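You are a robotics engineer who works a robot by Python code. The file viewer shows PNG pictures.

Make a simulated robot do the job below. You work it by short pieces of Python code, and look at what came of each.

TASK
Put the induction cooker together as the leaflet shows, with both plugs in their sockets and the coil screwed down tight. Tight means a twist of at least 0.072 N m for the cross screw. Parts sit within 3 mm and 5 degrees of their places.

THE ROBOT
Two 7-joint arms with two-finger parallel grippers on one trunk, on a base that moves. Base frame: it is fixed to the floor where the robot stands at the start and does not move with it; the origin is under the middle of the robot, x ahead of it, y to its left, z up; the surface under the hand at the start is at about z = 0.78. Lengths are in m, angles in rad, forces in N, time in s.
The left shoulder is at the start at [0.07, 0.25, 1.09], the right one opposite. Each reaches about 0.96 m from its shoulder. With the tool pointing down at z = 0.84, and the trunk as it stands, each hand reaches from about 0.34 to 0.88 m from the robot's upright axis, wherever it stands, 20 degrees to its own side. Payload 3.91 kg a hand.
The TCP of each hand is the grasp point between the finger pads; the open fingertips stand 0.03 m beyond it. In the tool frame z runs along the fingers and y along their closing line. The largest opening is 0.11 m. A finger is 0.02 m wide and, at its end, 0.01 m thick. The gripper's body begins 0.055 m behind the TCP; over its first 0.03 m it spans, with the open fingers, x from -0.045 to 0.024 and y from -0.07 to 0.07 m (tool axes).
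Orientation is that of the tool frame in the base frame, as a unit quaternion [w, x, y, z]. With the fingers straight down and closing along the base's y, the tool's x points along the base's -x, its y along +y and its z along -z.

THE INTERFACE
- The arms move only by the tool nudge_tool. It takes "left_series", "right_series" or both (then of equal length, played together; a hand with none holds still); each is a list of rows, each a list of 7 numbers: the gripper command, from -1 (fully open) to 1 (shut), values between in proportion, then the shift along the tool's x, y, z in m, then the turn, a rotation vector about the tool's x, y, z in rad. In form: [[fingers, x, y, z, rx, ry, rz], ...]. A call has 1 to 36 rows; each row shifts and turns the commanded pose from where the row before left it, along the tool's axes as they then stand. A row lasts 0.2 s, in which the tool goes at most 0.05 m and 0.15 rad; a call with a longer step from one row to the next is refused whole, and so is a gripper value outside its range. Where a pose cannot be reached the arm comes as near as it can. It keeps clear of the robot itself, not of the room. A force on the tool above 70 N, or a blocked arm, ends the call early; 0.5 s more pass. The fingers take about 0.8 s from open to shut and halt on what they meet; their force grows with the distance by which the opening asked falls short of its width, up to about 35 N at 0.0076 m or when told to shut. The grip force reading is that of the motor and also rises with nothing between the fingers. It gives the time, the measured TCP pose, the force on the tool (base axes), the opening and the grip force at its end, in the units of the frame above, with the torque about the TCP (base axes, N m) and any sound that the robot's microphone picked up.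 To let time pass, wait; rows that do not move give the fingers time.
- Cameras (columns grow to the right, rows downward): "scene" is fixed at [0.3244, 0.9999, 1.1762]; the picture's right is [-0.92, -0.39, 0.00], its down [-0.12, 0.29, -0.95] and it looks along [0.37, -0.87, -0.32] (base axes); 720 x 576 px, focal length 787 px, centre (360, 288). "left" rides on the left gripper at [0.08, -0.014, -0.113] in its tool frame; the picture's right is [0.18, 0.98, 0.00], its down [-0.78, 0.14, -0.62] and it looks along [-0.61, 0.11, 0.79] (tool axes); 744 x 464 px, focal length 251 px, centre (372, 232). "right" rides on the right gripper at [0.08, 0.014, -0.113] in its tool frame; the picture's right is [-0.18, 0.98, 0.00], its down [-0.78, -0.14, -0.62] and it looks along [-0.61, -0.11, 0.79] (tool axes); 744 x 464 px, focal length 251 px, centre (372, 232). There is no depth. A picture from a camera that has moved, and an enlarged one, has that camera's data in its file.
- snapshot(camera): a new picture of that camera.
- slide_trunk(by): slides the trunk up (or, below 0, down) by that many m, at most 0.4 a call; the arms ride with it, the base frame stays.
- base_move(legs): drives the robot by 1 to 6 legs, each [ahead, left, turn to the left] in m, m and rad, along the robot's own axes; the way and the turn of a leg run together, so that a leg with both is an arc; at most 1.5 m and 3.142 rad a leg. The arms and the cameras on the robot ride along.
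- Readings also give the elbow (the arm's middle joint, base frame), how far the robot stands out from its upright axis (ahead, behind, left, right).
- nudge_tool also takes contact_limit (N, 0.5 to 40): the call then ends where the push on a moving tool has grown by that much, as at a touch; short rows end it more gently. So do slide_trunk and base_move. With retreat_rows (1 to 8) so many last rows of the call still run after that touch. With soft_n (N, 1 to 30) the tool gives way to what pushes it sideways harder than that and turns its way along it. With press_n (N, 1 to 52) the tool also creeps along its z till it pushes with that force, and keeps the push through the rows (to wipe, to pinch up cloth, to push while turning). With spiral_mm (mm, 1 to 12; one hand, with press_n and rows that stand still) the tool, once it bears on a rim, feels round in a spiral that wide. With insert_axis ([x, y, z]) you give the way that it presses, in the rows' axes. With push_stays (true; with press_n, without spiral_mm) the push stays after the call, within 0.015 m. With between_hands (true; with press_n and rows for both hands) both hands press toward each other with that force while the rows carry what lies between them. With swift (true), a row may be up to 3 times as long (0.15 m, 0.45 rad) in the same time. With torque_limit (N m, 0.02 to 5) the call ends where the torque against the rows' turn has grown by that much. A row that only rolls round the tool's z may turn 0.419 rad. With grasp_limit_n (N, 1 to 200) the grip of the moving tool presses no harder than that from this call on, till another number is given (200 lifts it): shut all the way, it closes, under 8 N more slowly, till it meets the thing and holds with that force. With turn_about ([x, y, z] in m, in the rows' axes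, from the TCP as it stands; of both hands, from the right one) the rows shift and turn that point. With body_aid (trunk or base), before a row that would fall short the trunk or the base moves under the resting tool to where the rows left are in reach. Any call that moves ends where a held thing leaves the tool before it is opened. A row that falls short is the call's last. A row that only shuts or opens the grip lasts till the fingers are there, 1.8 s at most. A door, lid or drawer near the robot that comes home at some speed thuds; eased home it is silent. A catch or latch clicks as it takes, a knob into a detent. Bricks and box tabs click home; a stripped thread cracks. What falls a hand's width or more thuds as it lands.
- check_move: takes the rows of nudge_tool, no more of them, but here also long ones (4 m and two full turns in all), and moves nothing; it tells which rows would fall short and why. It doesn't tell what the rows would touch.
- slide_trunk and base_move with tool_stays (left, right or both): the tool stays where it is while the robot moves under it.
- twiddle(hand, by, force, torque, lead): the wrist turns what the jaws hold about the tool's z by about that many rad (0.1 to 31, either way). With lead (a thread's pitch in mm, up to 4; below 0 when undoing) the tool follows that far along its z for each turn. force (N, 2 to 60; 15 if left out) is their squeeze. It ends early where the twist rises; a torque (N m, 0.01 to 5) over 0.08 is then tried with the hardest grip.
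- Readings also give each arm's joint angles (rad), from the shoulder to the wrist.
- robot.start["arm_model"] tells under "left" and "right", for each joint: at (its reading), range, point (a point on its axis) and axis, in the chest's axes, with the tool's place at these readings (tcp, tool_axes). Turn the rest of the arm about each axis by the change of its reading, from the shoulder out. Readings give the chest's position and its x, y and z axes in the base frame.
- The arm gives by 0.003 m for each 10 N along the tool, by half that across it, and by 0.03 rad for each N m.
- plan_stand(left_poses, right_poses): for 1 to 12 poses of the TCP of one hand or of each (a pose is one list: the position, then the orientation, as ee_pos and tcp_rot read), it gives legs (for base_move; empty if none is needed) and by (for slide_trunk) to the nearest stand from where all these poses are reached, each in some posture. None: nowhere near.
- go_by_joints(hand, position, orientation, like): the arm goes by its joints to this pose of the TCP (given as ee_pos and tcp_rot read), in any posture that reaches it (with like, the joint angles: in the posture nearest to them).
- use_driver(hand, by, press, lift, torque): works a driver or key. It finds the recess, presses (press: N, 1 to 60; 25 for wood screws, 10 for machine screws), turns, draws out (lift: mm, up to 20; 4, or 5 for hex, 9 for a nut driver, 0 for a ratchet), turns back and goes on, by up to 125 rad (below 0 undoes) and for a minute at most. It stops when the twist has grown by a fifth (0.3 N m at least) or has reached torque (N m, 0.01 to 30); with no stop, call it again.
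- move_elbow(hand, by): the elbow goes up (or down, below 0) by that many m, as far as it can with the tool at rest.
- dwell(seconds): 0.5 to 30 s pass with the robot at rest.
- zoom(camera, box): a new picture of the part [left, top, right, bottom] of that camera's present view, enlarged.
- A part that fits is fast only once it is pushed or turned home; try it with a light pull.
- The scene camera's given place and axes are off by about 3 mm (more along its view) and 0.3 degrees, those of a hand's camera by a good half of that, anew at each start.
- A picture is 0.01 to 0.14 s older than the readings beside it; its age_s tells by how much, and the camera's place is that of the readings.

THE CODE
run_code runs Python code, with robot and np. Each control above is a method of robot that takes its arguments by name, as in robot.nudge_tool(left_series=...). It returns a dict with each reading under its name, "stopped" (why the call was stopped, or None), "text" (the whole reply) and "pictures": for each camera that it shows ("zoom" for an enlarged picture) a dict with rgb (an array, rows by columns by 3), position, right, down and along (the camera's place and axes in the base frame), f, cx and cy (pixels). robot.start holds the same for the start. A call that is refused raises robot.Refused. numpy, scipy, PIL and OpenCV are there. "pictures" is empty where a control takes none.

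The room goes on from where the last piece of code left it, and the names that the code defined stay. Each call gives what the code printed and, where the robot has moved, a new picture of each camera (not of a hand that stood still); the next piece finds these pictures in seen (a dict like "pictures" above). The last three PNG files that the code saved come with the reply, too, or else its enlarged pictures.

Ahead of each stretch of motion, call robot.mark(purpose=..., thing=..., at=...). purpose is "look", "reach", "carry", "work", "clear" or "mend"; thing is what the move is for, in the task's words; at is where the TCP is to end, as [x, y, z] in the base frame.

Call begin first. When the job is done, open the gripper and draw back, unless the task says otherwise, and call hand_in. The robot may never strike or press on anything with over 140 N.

Request:
begin()

```text
The code runs in /workdir/runs/start0.
t: 0.0
left_ee_pos: [0.4602, 0.3393, 1.0582]
left_tcp_rot: [-0.001, 0.0, 1.0, 0.0]
left_force: [0.7, -0.1, 0.1]
left_torque: [0.01, 0.03, 0.0]
left_width: 0.1098
left_gripper_force: 0.0
left_joint angles: [1.504, 1.134, -1.019, 2.075, 1.794, -2.011, 0.983]
left_elbow: [0.2537, 0.6042, 1.0882]
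right_ee_pos: [0.6407, -0.1158, 1.039]
right_tcp_rot: [-0.001, 0.0, 1.0, 0.0]
right_force: [1.1, -0.7, -0.2]
right_torque: [0.0, -0.01, 0.0]
right_width: 0.1098
right_gripper_force: 0.0
right_joint angles: [1.611, 0.447, -1.257, 1.468, -1.571, 1.904, -2.115]
right_elbow: [0.4395, -0.4056, 1.1112]
trunk travel left (down, up): [-0.525, 0.415]
robot x, y, heading: [0.002, -0.0033, 0.004]
stands out: [0.695, 0.29, 0.688, 0.487]
chest position: [0.0047, 0.0014, 1.09]
chest axes: [[1.0, 0.0, -0.0039], [0.0, 1.0, -0.0009], [0.0039, 0.0009, 1.0]]
at 0 s; pictures: scene, right, left
```

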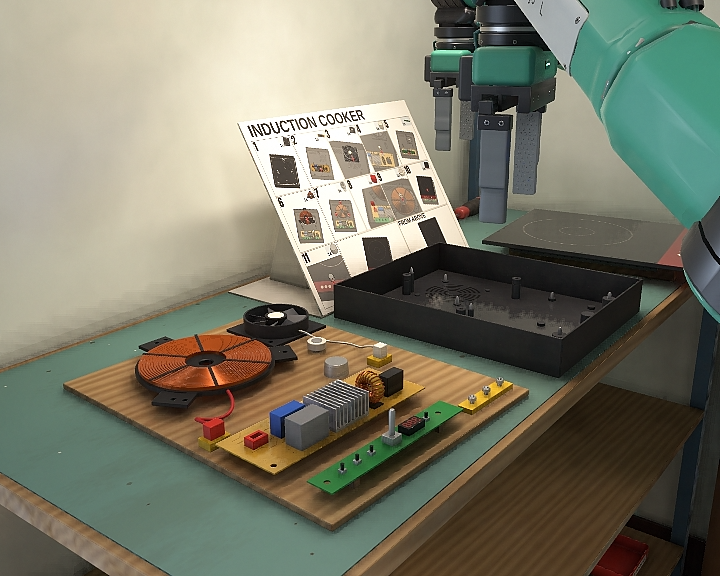

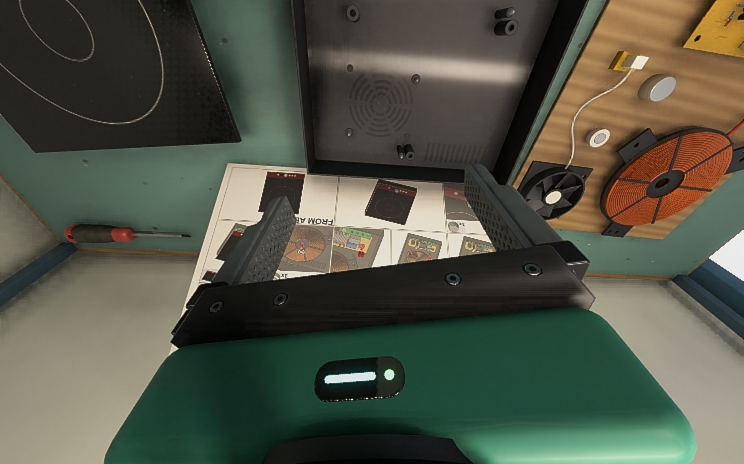

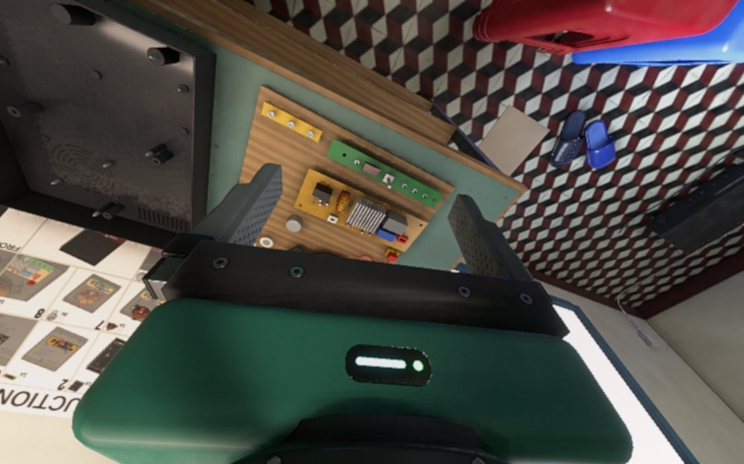

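```python
from PIL import Image
import cv2
print(robot.start.keys())
def save(p,name):
    Image.fromarray(np.asarray(p['rgb']).astype(np.uint8)).save(name)
def Z(cam,box,name=None):
    r=robot.zoom(camera=cam,box=box)
    p=r['pictures']['zoom']
    if name: save(p,name)
    return p
p=Z('scene',[230,90,480,320],'a.png'); print(p['rgb'].shape, {k:v for k,v in p.items() if k!='rgb'})
p=Z('scene',[240,120,360,220],'b.png')
p=Z('scene',[330,105,450,205],'c.png')
print(robot.start['pictures']['scene'].keys())
```

```text
dict_keys(['stopped', 'text', 't', 'left_ee_pos', 'left_tcp_rot', 'left_force', 'left_torque', 'left_width', 'left_gripper_force', 'left_joint angles', 'left_elbow', 'right_ee_pos', 'right_tcp_rot', 'right_force', 'right_torque', 'right_width', 'right_gripper_force', 'right_joint angles', 'right_elbow', 'trunk travel left (down, up)', 'robot x, y, heading', 'stands out', 'chest position', 'chest axes', 'pictures', 'arm_model'])
(576, 720, 3) {'position': array([0.3244, 0.9999, 1.1762]), 'right': array([-0.9203, -0.3912,  0.    ]), 'down': array([-0.1234,  0.2902, -0.949 ]), 'along': array([ 0.3712, -0.8734, -0.3153]), 'f': 1970.0, 'cx': 372.5, 'cy': 495.9, 'age_s': 0.099}
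dict_keys(['position', 'right', 'down', 'along', 'f', 'cx', 'cy', 'age_s', 'rgb'])
at 0 s; pictures: a.png, b.png, c.png
```

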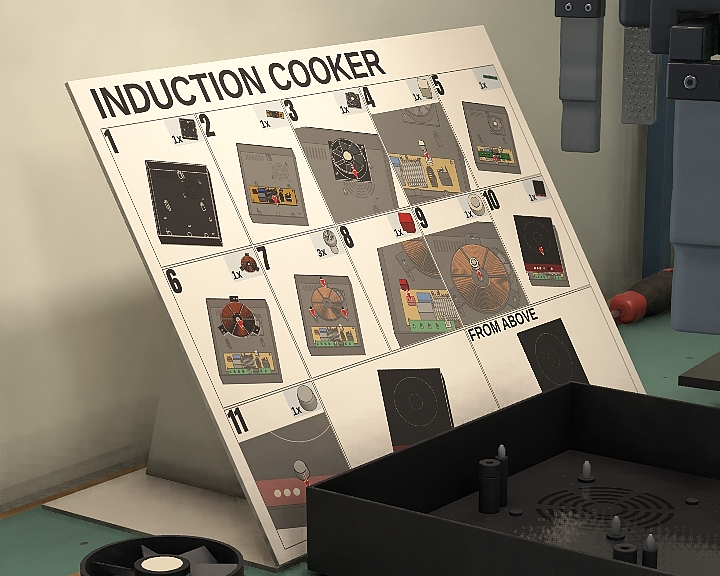

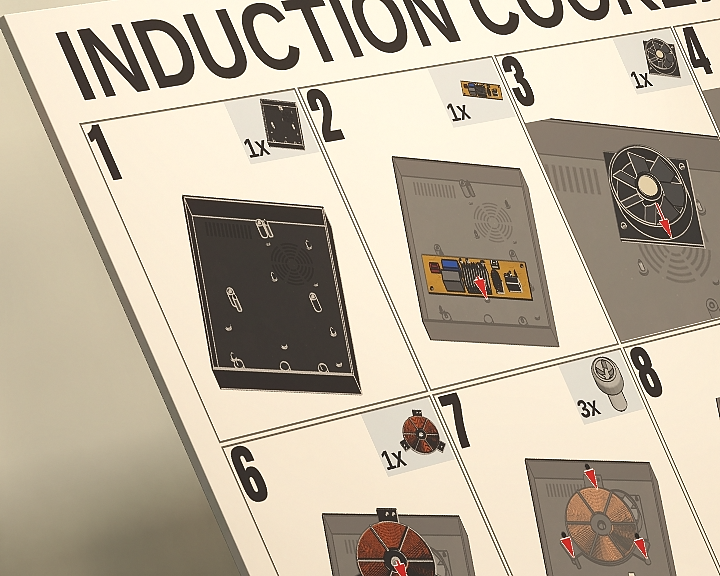

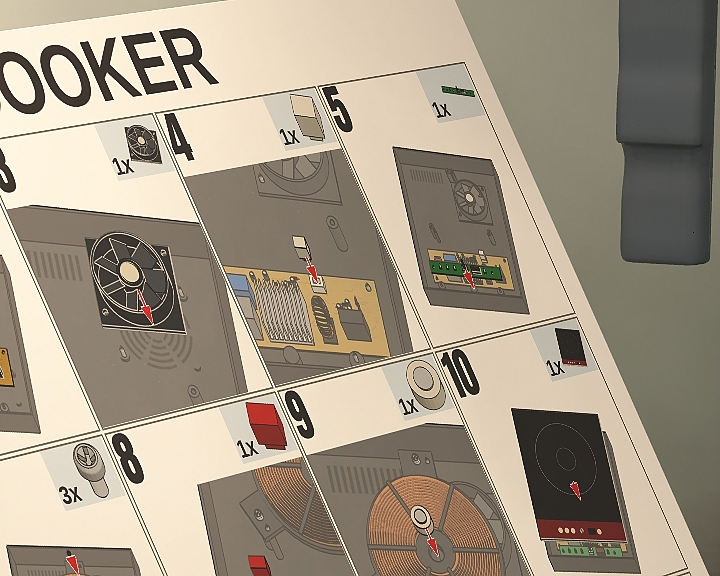

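```python
p=Z('scene',[280,180,380,260],'a.png')
p=Z('scene',[355,160,455,240],'b.png')
p=Z('scene',[290,220,440,320],'c.png')
```

```text
at 0 s; pictures: a.png, b.png, c.png
```

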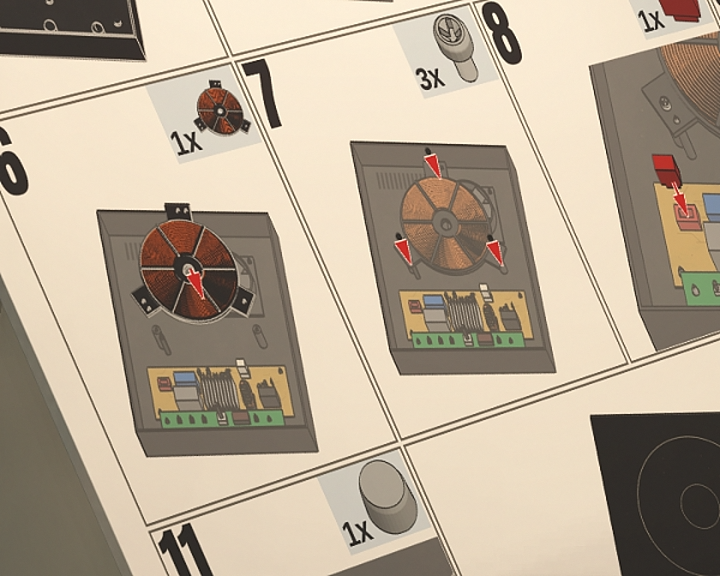

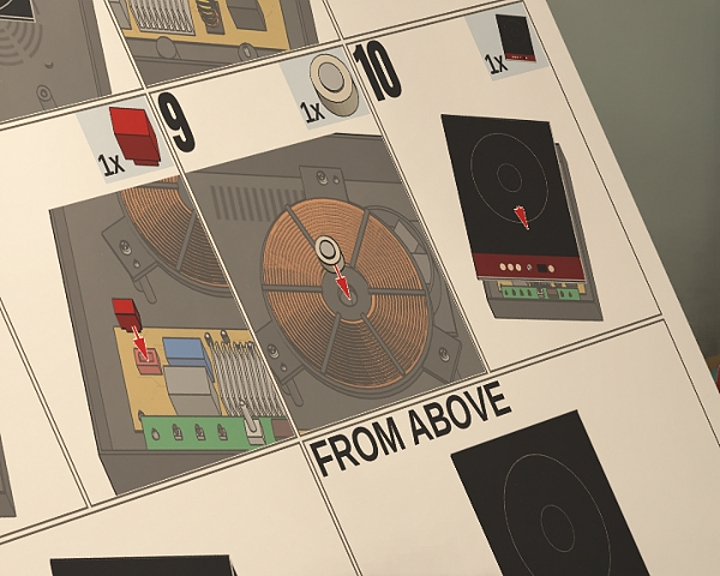

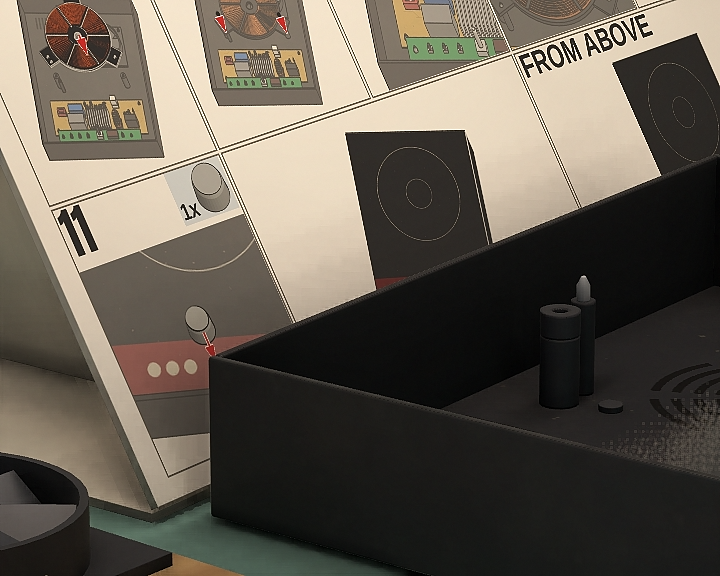

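```python
p=Z('scene',[120,280,340,456],'a.png')
p=Z('scene',[200,330,440,522],'b.png')
p=Z('scene',[400,220,660,428],'c.png')
```

```text
at 0 s; pictures: a.png, b.png, c.png
```

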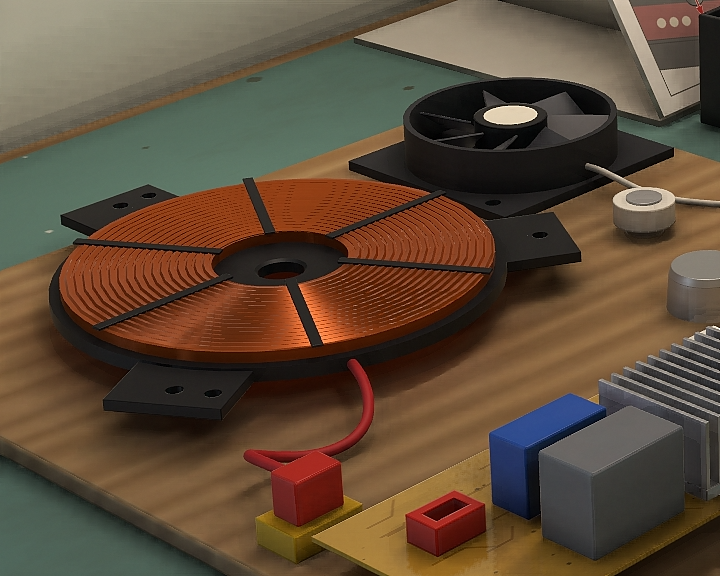

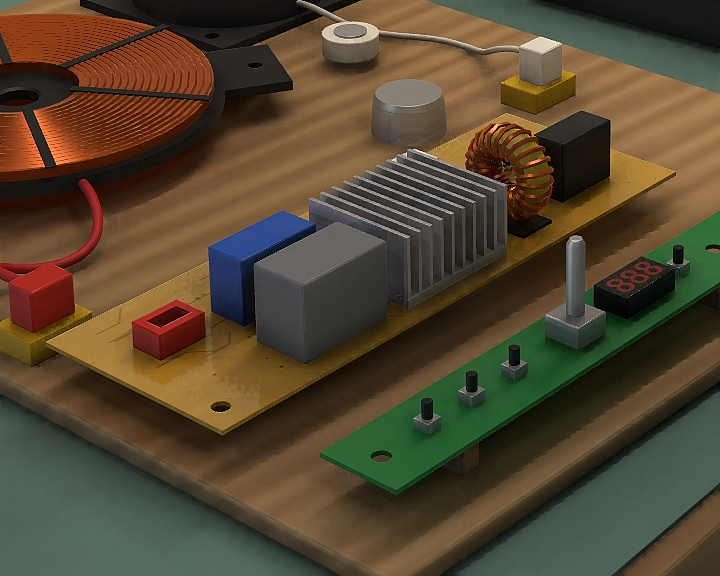

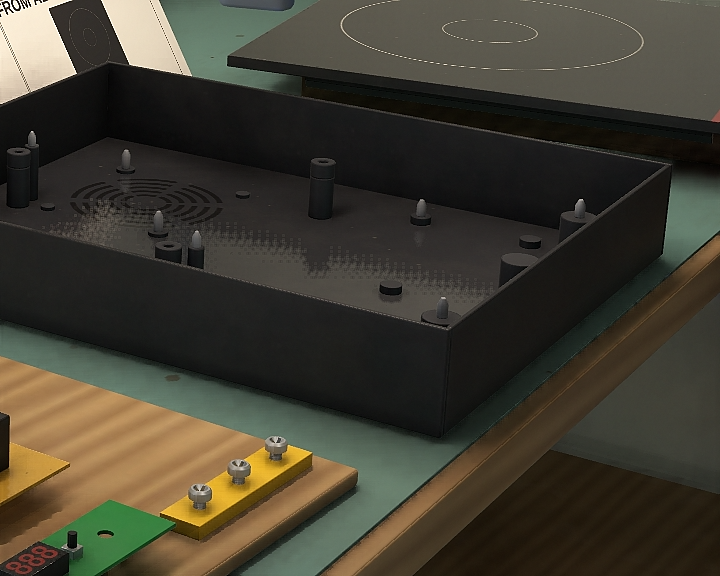

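```python
p=Z('right',[280,0,600,200],'a.png')
p=Z('right',[500,0,744,250],'b.png')
p=Z('right',[0,0,300,280],'c.png')
```

```text
at 0 s; pictures: a.png, b.png, c.png
```

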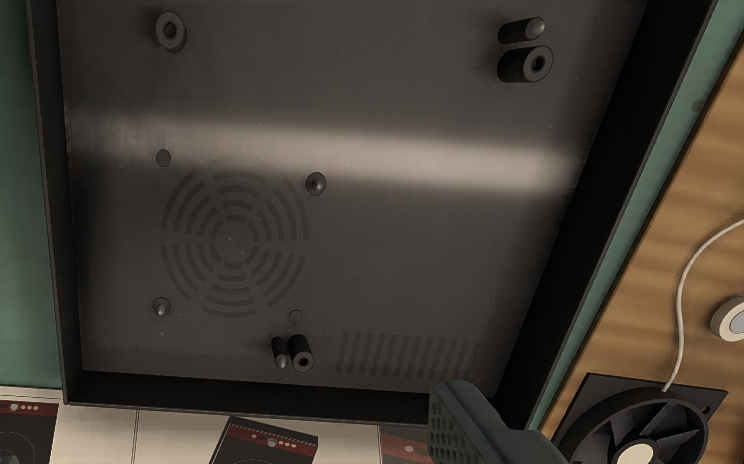

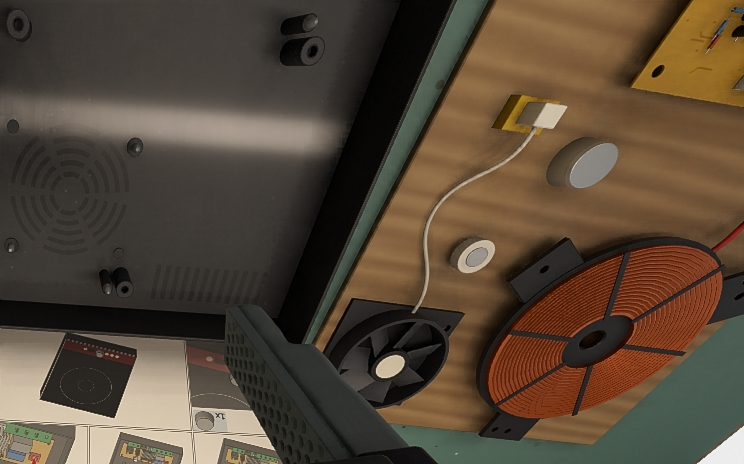

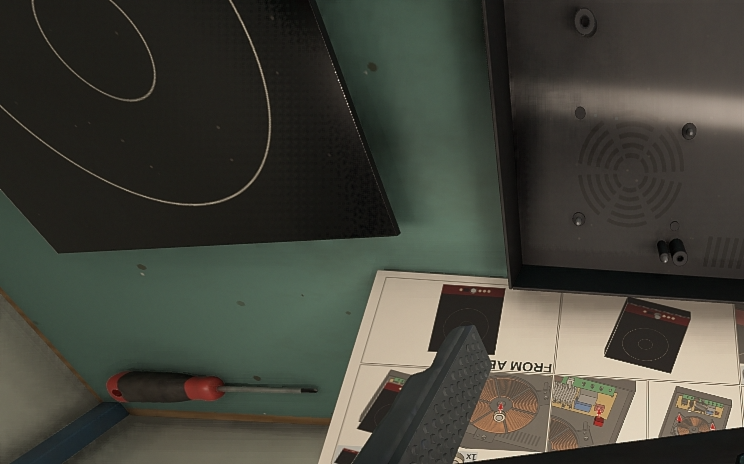

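```python
p=Z('left',[0,0,240,240],'a.png')
p=Z('left',[240,80,460,280],'b.png')
p=Z('scene',[440,170,720,330],'c.png')
```

```text
at 0 s; pictures: a.png, b.png, c.png
```

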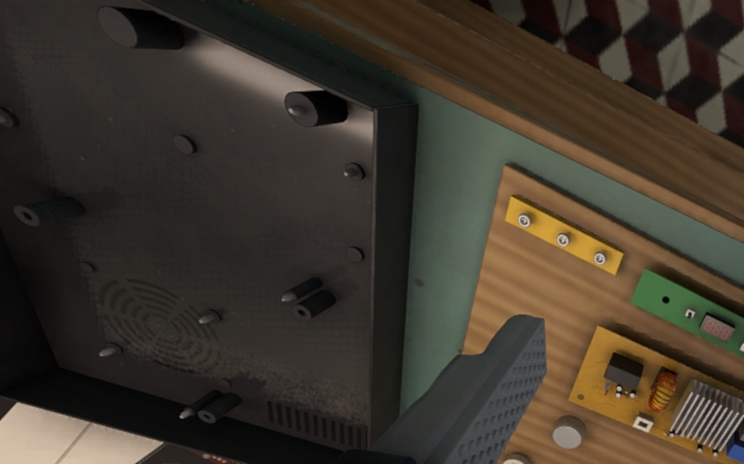

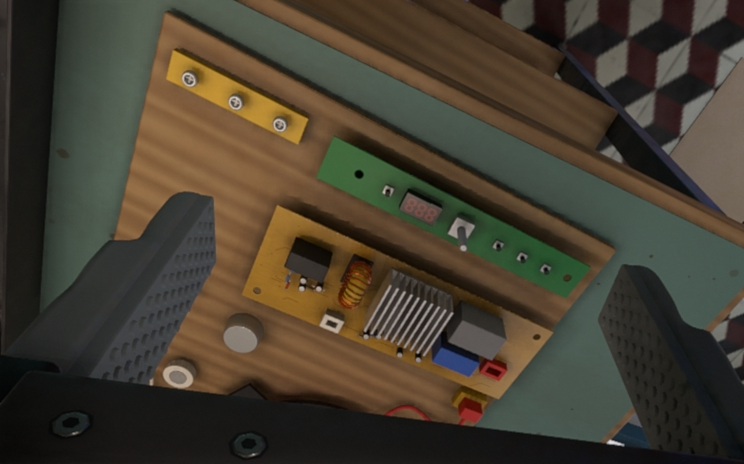

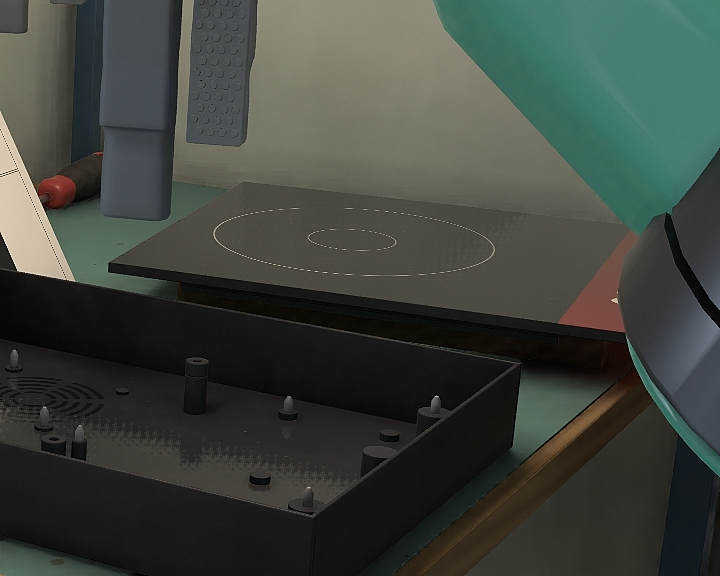

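```python
from scipy.spatial.transform import Rotation as Rot
from scipy.optimize import least_squares
np.set_printoptions(precision=4,suppress=True,linewidth=160)
def ray(p,u,v):
    d=np.array(p['along'])+np.array(p['right'])*(u-p['cx'])/p['f']+np.array(p['down'])*(v-p['cy'])/p['f']
    return np.array(p['position']),d/np.linalg.norm(d)
def onz(p,u,v,z):
    o,d=ray(p,u,v); return o+d*(z-o[2])/d[2]
def proj(p,X):
    X=np.asarray(X,float)-np.array(p['position'])
    w=X@np.array(p['along'])
    return np.stack([p['cx']+p['f']*(X@np.array(p['right']))/w,p['cy']+p['f']*(X@np.array(p['down']))/w],-1)
def tri(obs):
    A=np.zeros((3,3));b=np.zeros(3)
    for p,u,v in obs:
        o,d=ray(p,u,v);M=np.eye(3)-np.outer(d,d);A+=M;b+=M@o
    X=np.linalg.solve(A,b)
    res=[np.linalg.norm(np.cross(X-ray(p,u,v)[0],ray(p,u,v)[1])) for p,u,v in obs]
    return X,np.array(res)
def full(cam,scale=3):
    "mosaic of zooms giving a high-res picture of the present view"
    W,H=(720,576) if cam=='scene' else (744,464)
    base=robot.snapshot(camera=cam)['pictures'][cam]
    out=np.zeros((H*scale,W*scale,3),np.uint8)
    f=base['f']*scale;cx=(base['cx'])*scale;cy=(base['cy'])*scale
    for i in range(scale):
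        for j in range(scale):
            box=[W*i/scale,H*j/scale,W*(i+1)/scale,H*(j+1)/scale]
            p=Z(cam,box)
            s=f/p['f']
            M=np.array([[s,0,cx-s*p['cx']+0.5*(s-1)],[0,s,cy-s*p['cy']+0.5*(s-1)]])
            w=cv2.warpAffine(np.asarray(p['rgb']),M,(W*scale,H*scale),flags=cv2.INTER_LINEAR,borderMode=cv2.BORDER_REPLICATE)
            out[H*j:H*(j+1),W*i:W*(i+1)]=w[H*j:H*(j+1),W*i:W*(i+1)]
    q=dict(base);q.update(rgb=out,f=f,cx=cx,cy=cy)
    return q
r=robot.zoom(camera='right',box=[0,0,248,154.67]);print(r['text']);p=r['pictures']['zoom'];print(p['f'],p['cx'],p['cy'],p['rgb'].shape)
print(robot.start['pictures']['right']['f'],robot.start['pictures']['right']['cx'],robot.start['pictures']['right']['position'],robot.start['pictures']['right']['along'])
print(robot.start['arm_model'])
```

```text
3.00 times; it has an f, cx and cy of its own
752.6 1115.8 695.9 (464, 744, 3)
250.9 372.0 [ 0.5617 -0.1031  1.1527] [ 0.6048 -0.1103 -0.7887]
{'left': {'at': [1.50412, 1.13394, -1.01857, 2.07502, 1.79472, -2.01027, 0.98314], 'range': [[-1.15192, 2.96706], [-0.40143, 2.56563], [-2.56563, 2.56563], [0.03491, 2.51327], [-2.86234, 2.86234], [-2.00713, 2.00713], [-3.00197, 3.00197]], 'point': [[0.0657, 0.1734, 0.0008], [0.0657, 0.249, 0.0008], [0.1164, 0.3577, -0.0023], [0.2506, 0.6042, 0.0], [0.3249, 0.5274, 0.0548], [0.4504, 0.3378, 0.1625], [0.4508, 0.3379, 0.1075]], 'axis': [[0.0, -1.0, -0.0009], [0.0628, -0.0009, 0.998], [-0.4222, -0.9061, 0.0257], [0.4209, -0.2211, -0.8798], [-0.4989, 0.7536, -0.428], [-0.8321, -0.5545, -0.0063], [-0.0068, -0.0011, 1.0]], 'slides': [False, False, False, False, False, False, False], 'tcp': [0.4517, 0.338, -0.0275], 'tool_axes': [[-1.0, -0.0002, -0.0068], [-0.0002, 1.0, 0.0011], [0.0068, 0.0011, -1.0]]}, 'right': {'at':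 [1.61111, 0.44611, -1.25594, 1.46747, -1.57097, 1.90346, -2.11482], 'range': [[-1.15192, 2.96706], [-0.40143, 2.56563], [-2.56563, 2.56563], [0.03491, 2.51327], [-2.86234, 2.86234], [-2.00713, 2.00713], [-3.00197, 3.00197]], 'point': [[0.0657, -0.1754, 0.0004], [0.0657, -0.251, 0.0004], [0.1739, -0.3028, 0.0051], [0.4341, -0.4065, 0.0227], [0.5089, -0.3211, 0.062], [0.6314, -0.1177, 0.1451], [0.6318, -0.1176, 0.0901]], 'axis': [[0.0, -1.0, -0.0009], [0.0442, 0.0009, -0.999], [0.9012, -0.4315, 0.0394], [-0.1755, -0.2802, 0.9438], [0.487, 0.8084, 0.3306], [-0.8556, 0.5176, -0.0055], [0.007, 0.0009, -1.0]], 'slides': [False, False, False, False, False, False, False], 'tcp': [0.6328, -0.1175, -0.0449], 'tool_axes': [[-1.0, 0.0, -0.007], [0.0, 1.0, 0.0009], [0.007, 0.0009, -1.0]]}}
at 0 s; pictures: 017_zoom.png
```

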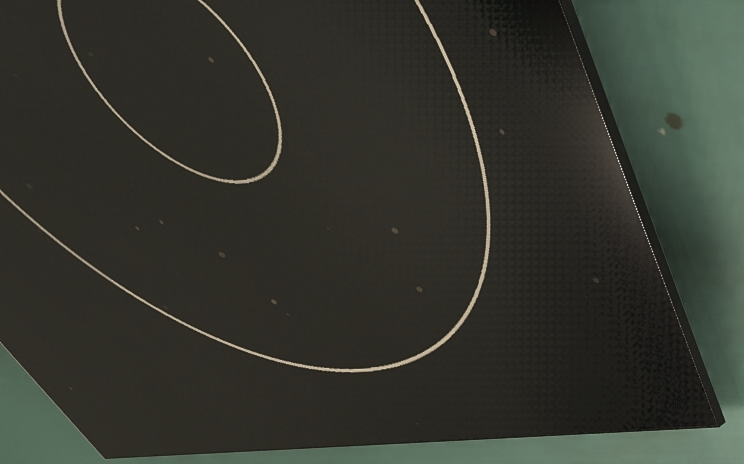

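```python
S0=full('scene',4);R0=full('right',4);L0=full('left',4)
from PIL import ImageDraw
def ortho(p,z,x0,x1,y0,y1,res=0.0005,grid=0.02,name=None,pts=None):
    "top view: up = +x, left = +y"
    xs=np.arange(x1,x0,-res);ys=np.arange(y1,y0,-res)
    X,Y=np.meshgrid(xs,ys,indexing='ij')
    P=np.stack([X,Y,np.full_like(X,z)],-1)
    uv=proj(p,P).astype(np.float32)-0.5
    im=cv2.remap(np.asarray(p['rgb']),uv[...,0],uv[...,1],cv2.INTER_CUBIC)
    im=(255*(im/255.)**0.7).astype(np.uint8)
    I=Image.fromarray(im);d=ImageDraw.Draw(I,'RGBA')
    if grid:
        for x in np.arange(np.ceil(x0/grid)*grid,x1,grid):
            r=(x1-x)/res;d.line([0,r,im.shape[1],r],fill=(0,255,255,60));d.text((2,r-10),'%.3f'%x,fill=(255,255,0))
        for y in np.arange(np.ceil(y0/grid)*grid,y1,grid):
            c=(y1-y)/res;d.line([c,0,c,im.shape[0]],fill=(0,255,255,60));d.text((c+2,2),'%.3f'%y,fill=(255,255,0))
    if pts is not None:
        for q in pts:
            r=(x1-q[0])/res;c=(y1-q[1])/res;d.line([c-5,r,c+5,r],fill=(255,0,255));d.line([c,r-5,c,r+5],fill=(255,0,255))
    if name:I.save(name)
    return I
ortho(R0,0.78,0.3,1.0,-0.7,0.6,0.001,0.05,'a.png')
ortho(L0,0.78,0.3,1.0,-0.7,0.6,0.001,0.05,'b.png')
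ortho(S0,0.78,0.3,1.0,-0.7,0.6,0.001,0.05,'c.png')
```

```text
at 0 s; pictures: a.png, b.png, c.png
```

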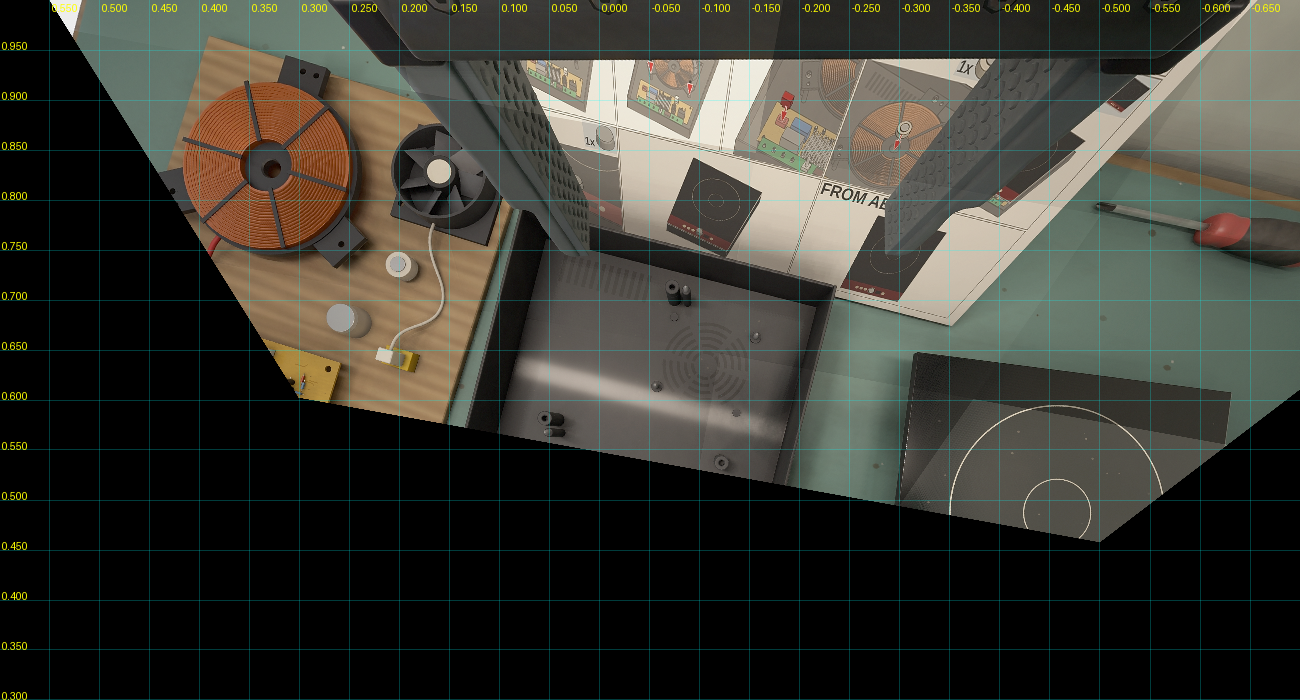

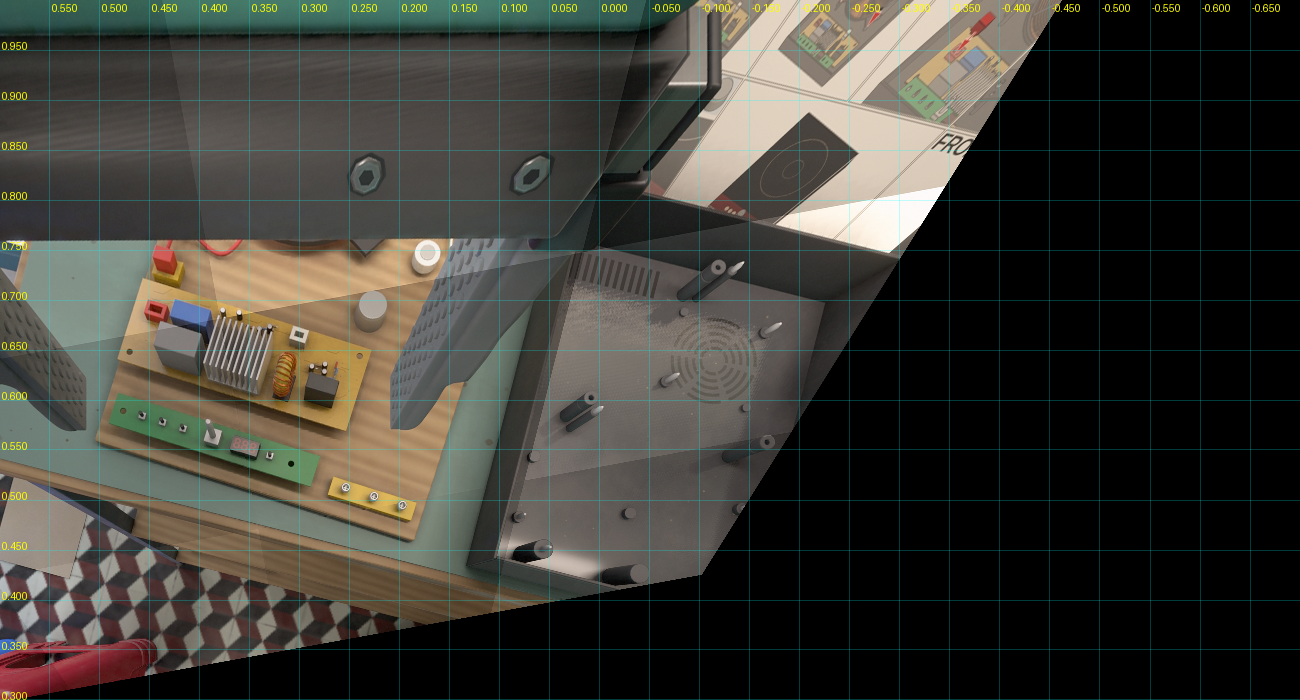

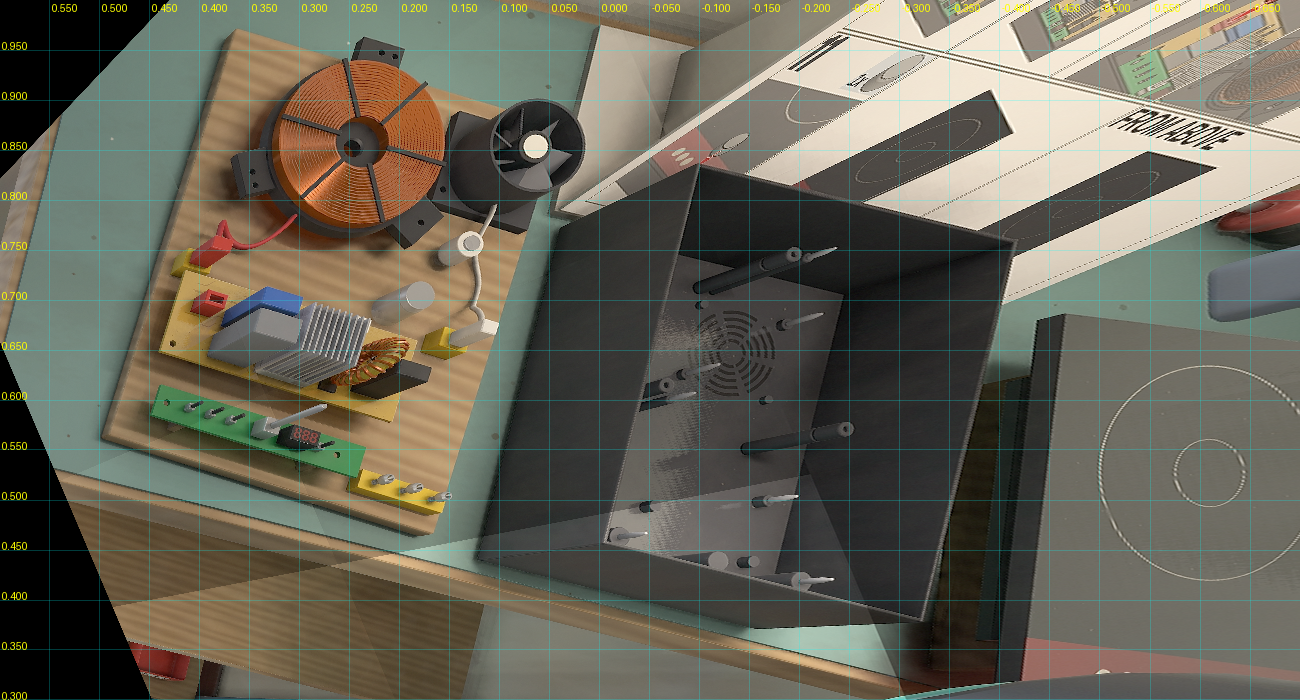

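```python
def crop(p,box,s=2,name=None,step=20,gamma=0.7,pts=None,grid=True):
    l,t,r,b=[int(round(v)) for v in box]
    I=Image.fromarray(np.asarray(p['rgb'])).crop((l,t,r,b)).resize((int((r-l)*s),int((b-t)*s)),Image.BICUBIC)
    I=Image.fromarray((255*(np.asarray(I)/255.)**gamma).astype(np.uint8))
    d=ImageDraw.Draw(I,'RGBA')
    if grid:
        for x in range(-(-l//step)*step,r,step):
            d.line([(x-l)*s,0,(x-l)*s,6],fill=(0,255,255,255));d.text(((x-l)*s+2,6),str(x),fill=(255,255,0))
        for y in range(-(-t//step)*step,b,step):
            d.line([0,(y-t)*s,6,(y-t)*s],fill=(0,255,255,255));d.text((8,(y-t)*s-5),str(y),fill=(255,255,0))
    if pts is not None:
        for u,v in pts:
            c,rr=(u-l)*s,(v-t)*s;d.line([c-5,rr,c+5,rr],fill=(255,0,255));d.line([c,rr-5,c,rr+5],fill=(255,0,255))
    if name:I.save(name)
    return I
crop(S0,[1300,940,2600,1520],1,'a.png',100,0.55)
crop(R0,[1140,0,2400,760],1,'b.png',100,0.6)
crop(L0,[0,0,1400,960],1,'c.png',100,0.6)
```

```text
at 0 s; pictures: a.png, b.png, c.png
```

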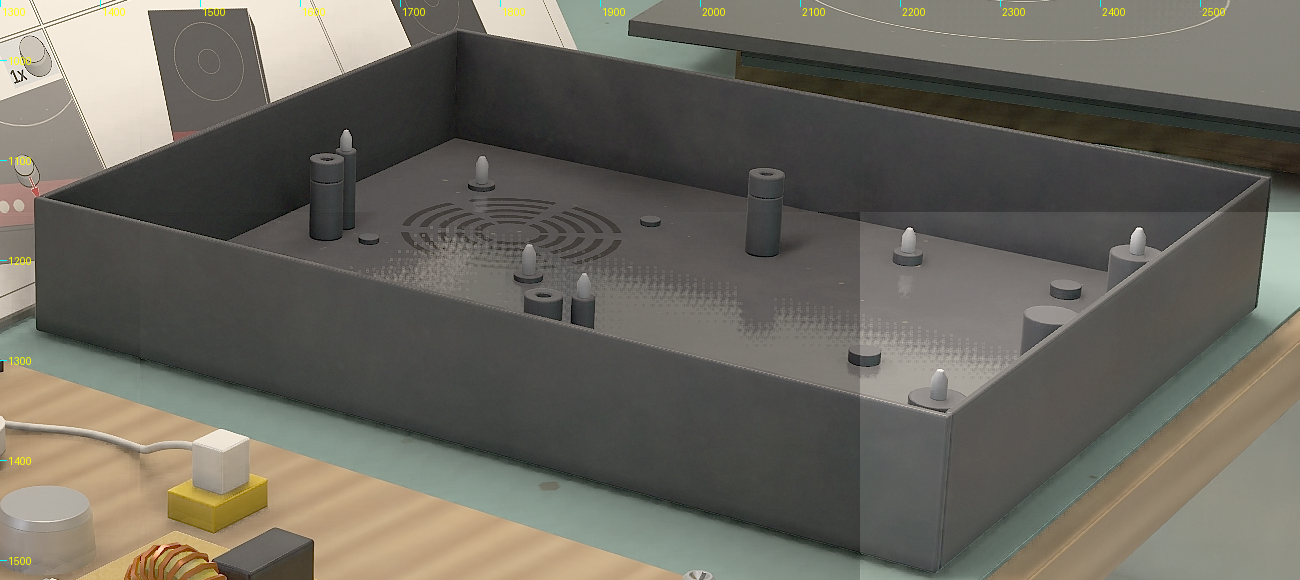

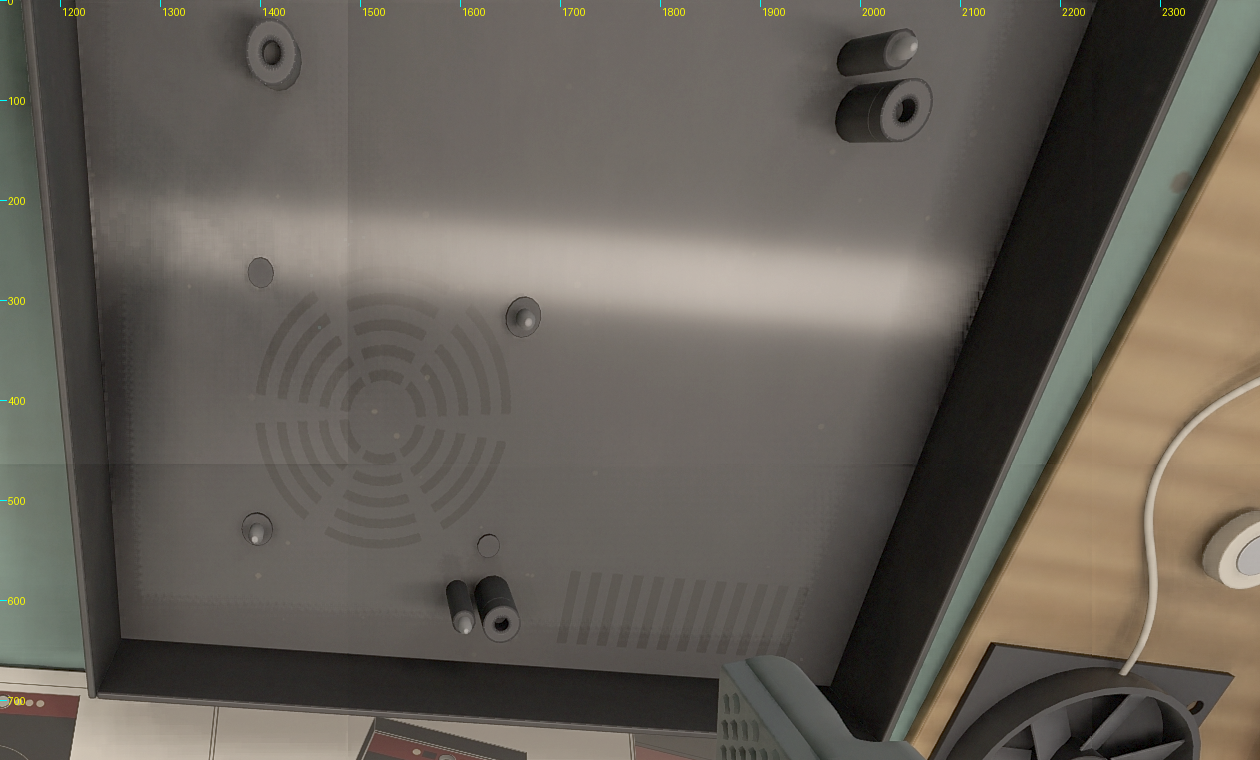

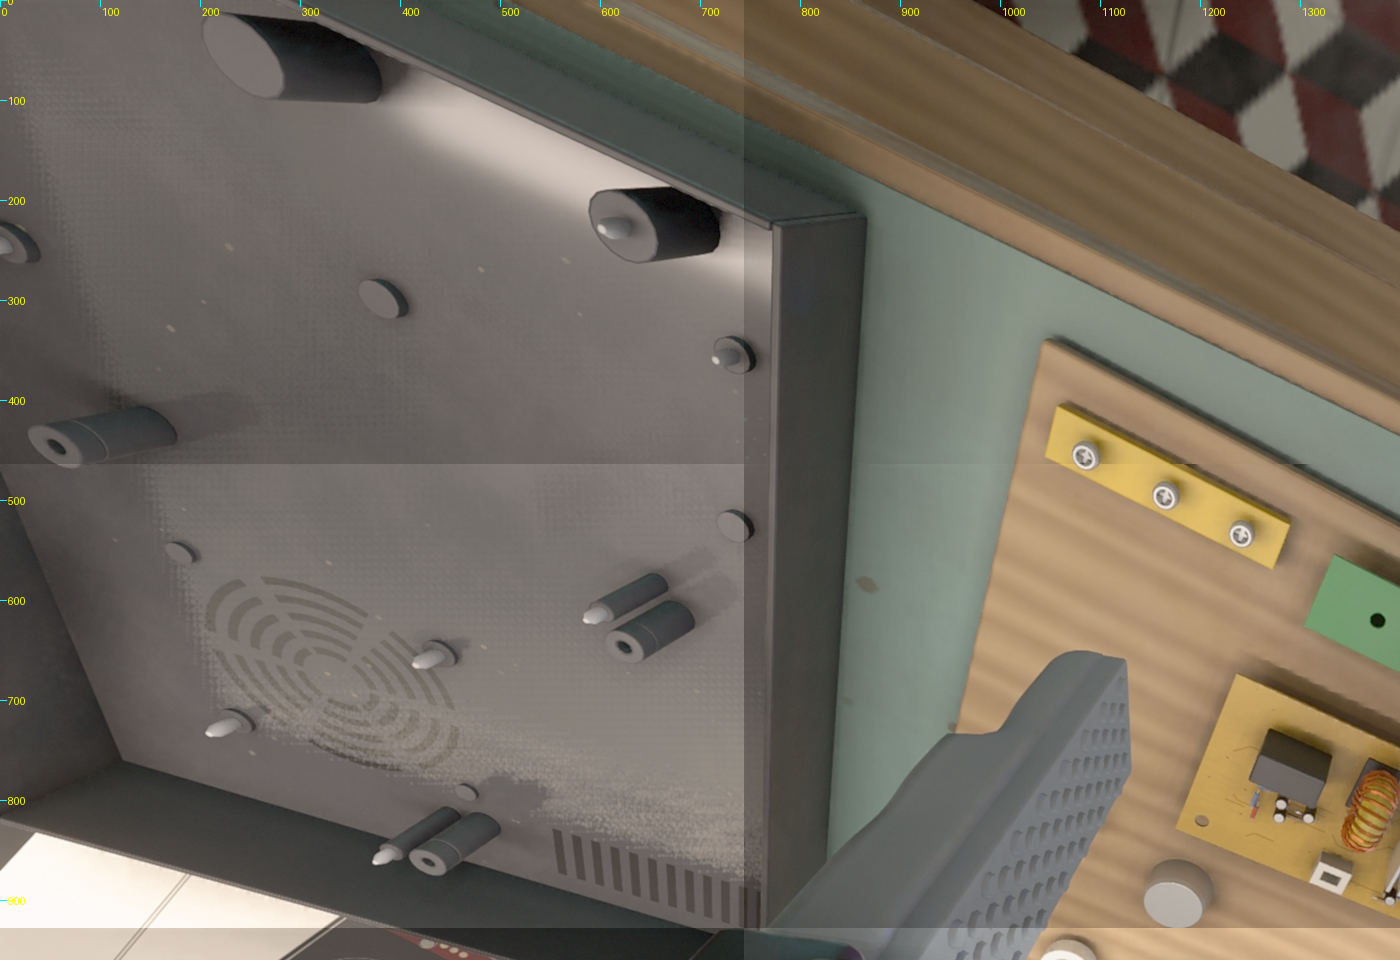

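```python
crop(S0,[700,1400,2140,2150],1,'a.png',100,0.7)
crop(R0,[2050,0,2976,1000],1.2,'b.png',100,0.7)
crop(L0,[1000,320,1850,1080],1.6,'c.png',100,0.7)
```

```text
at 0 s; pictures: a.png, b.png, c.png
```

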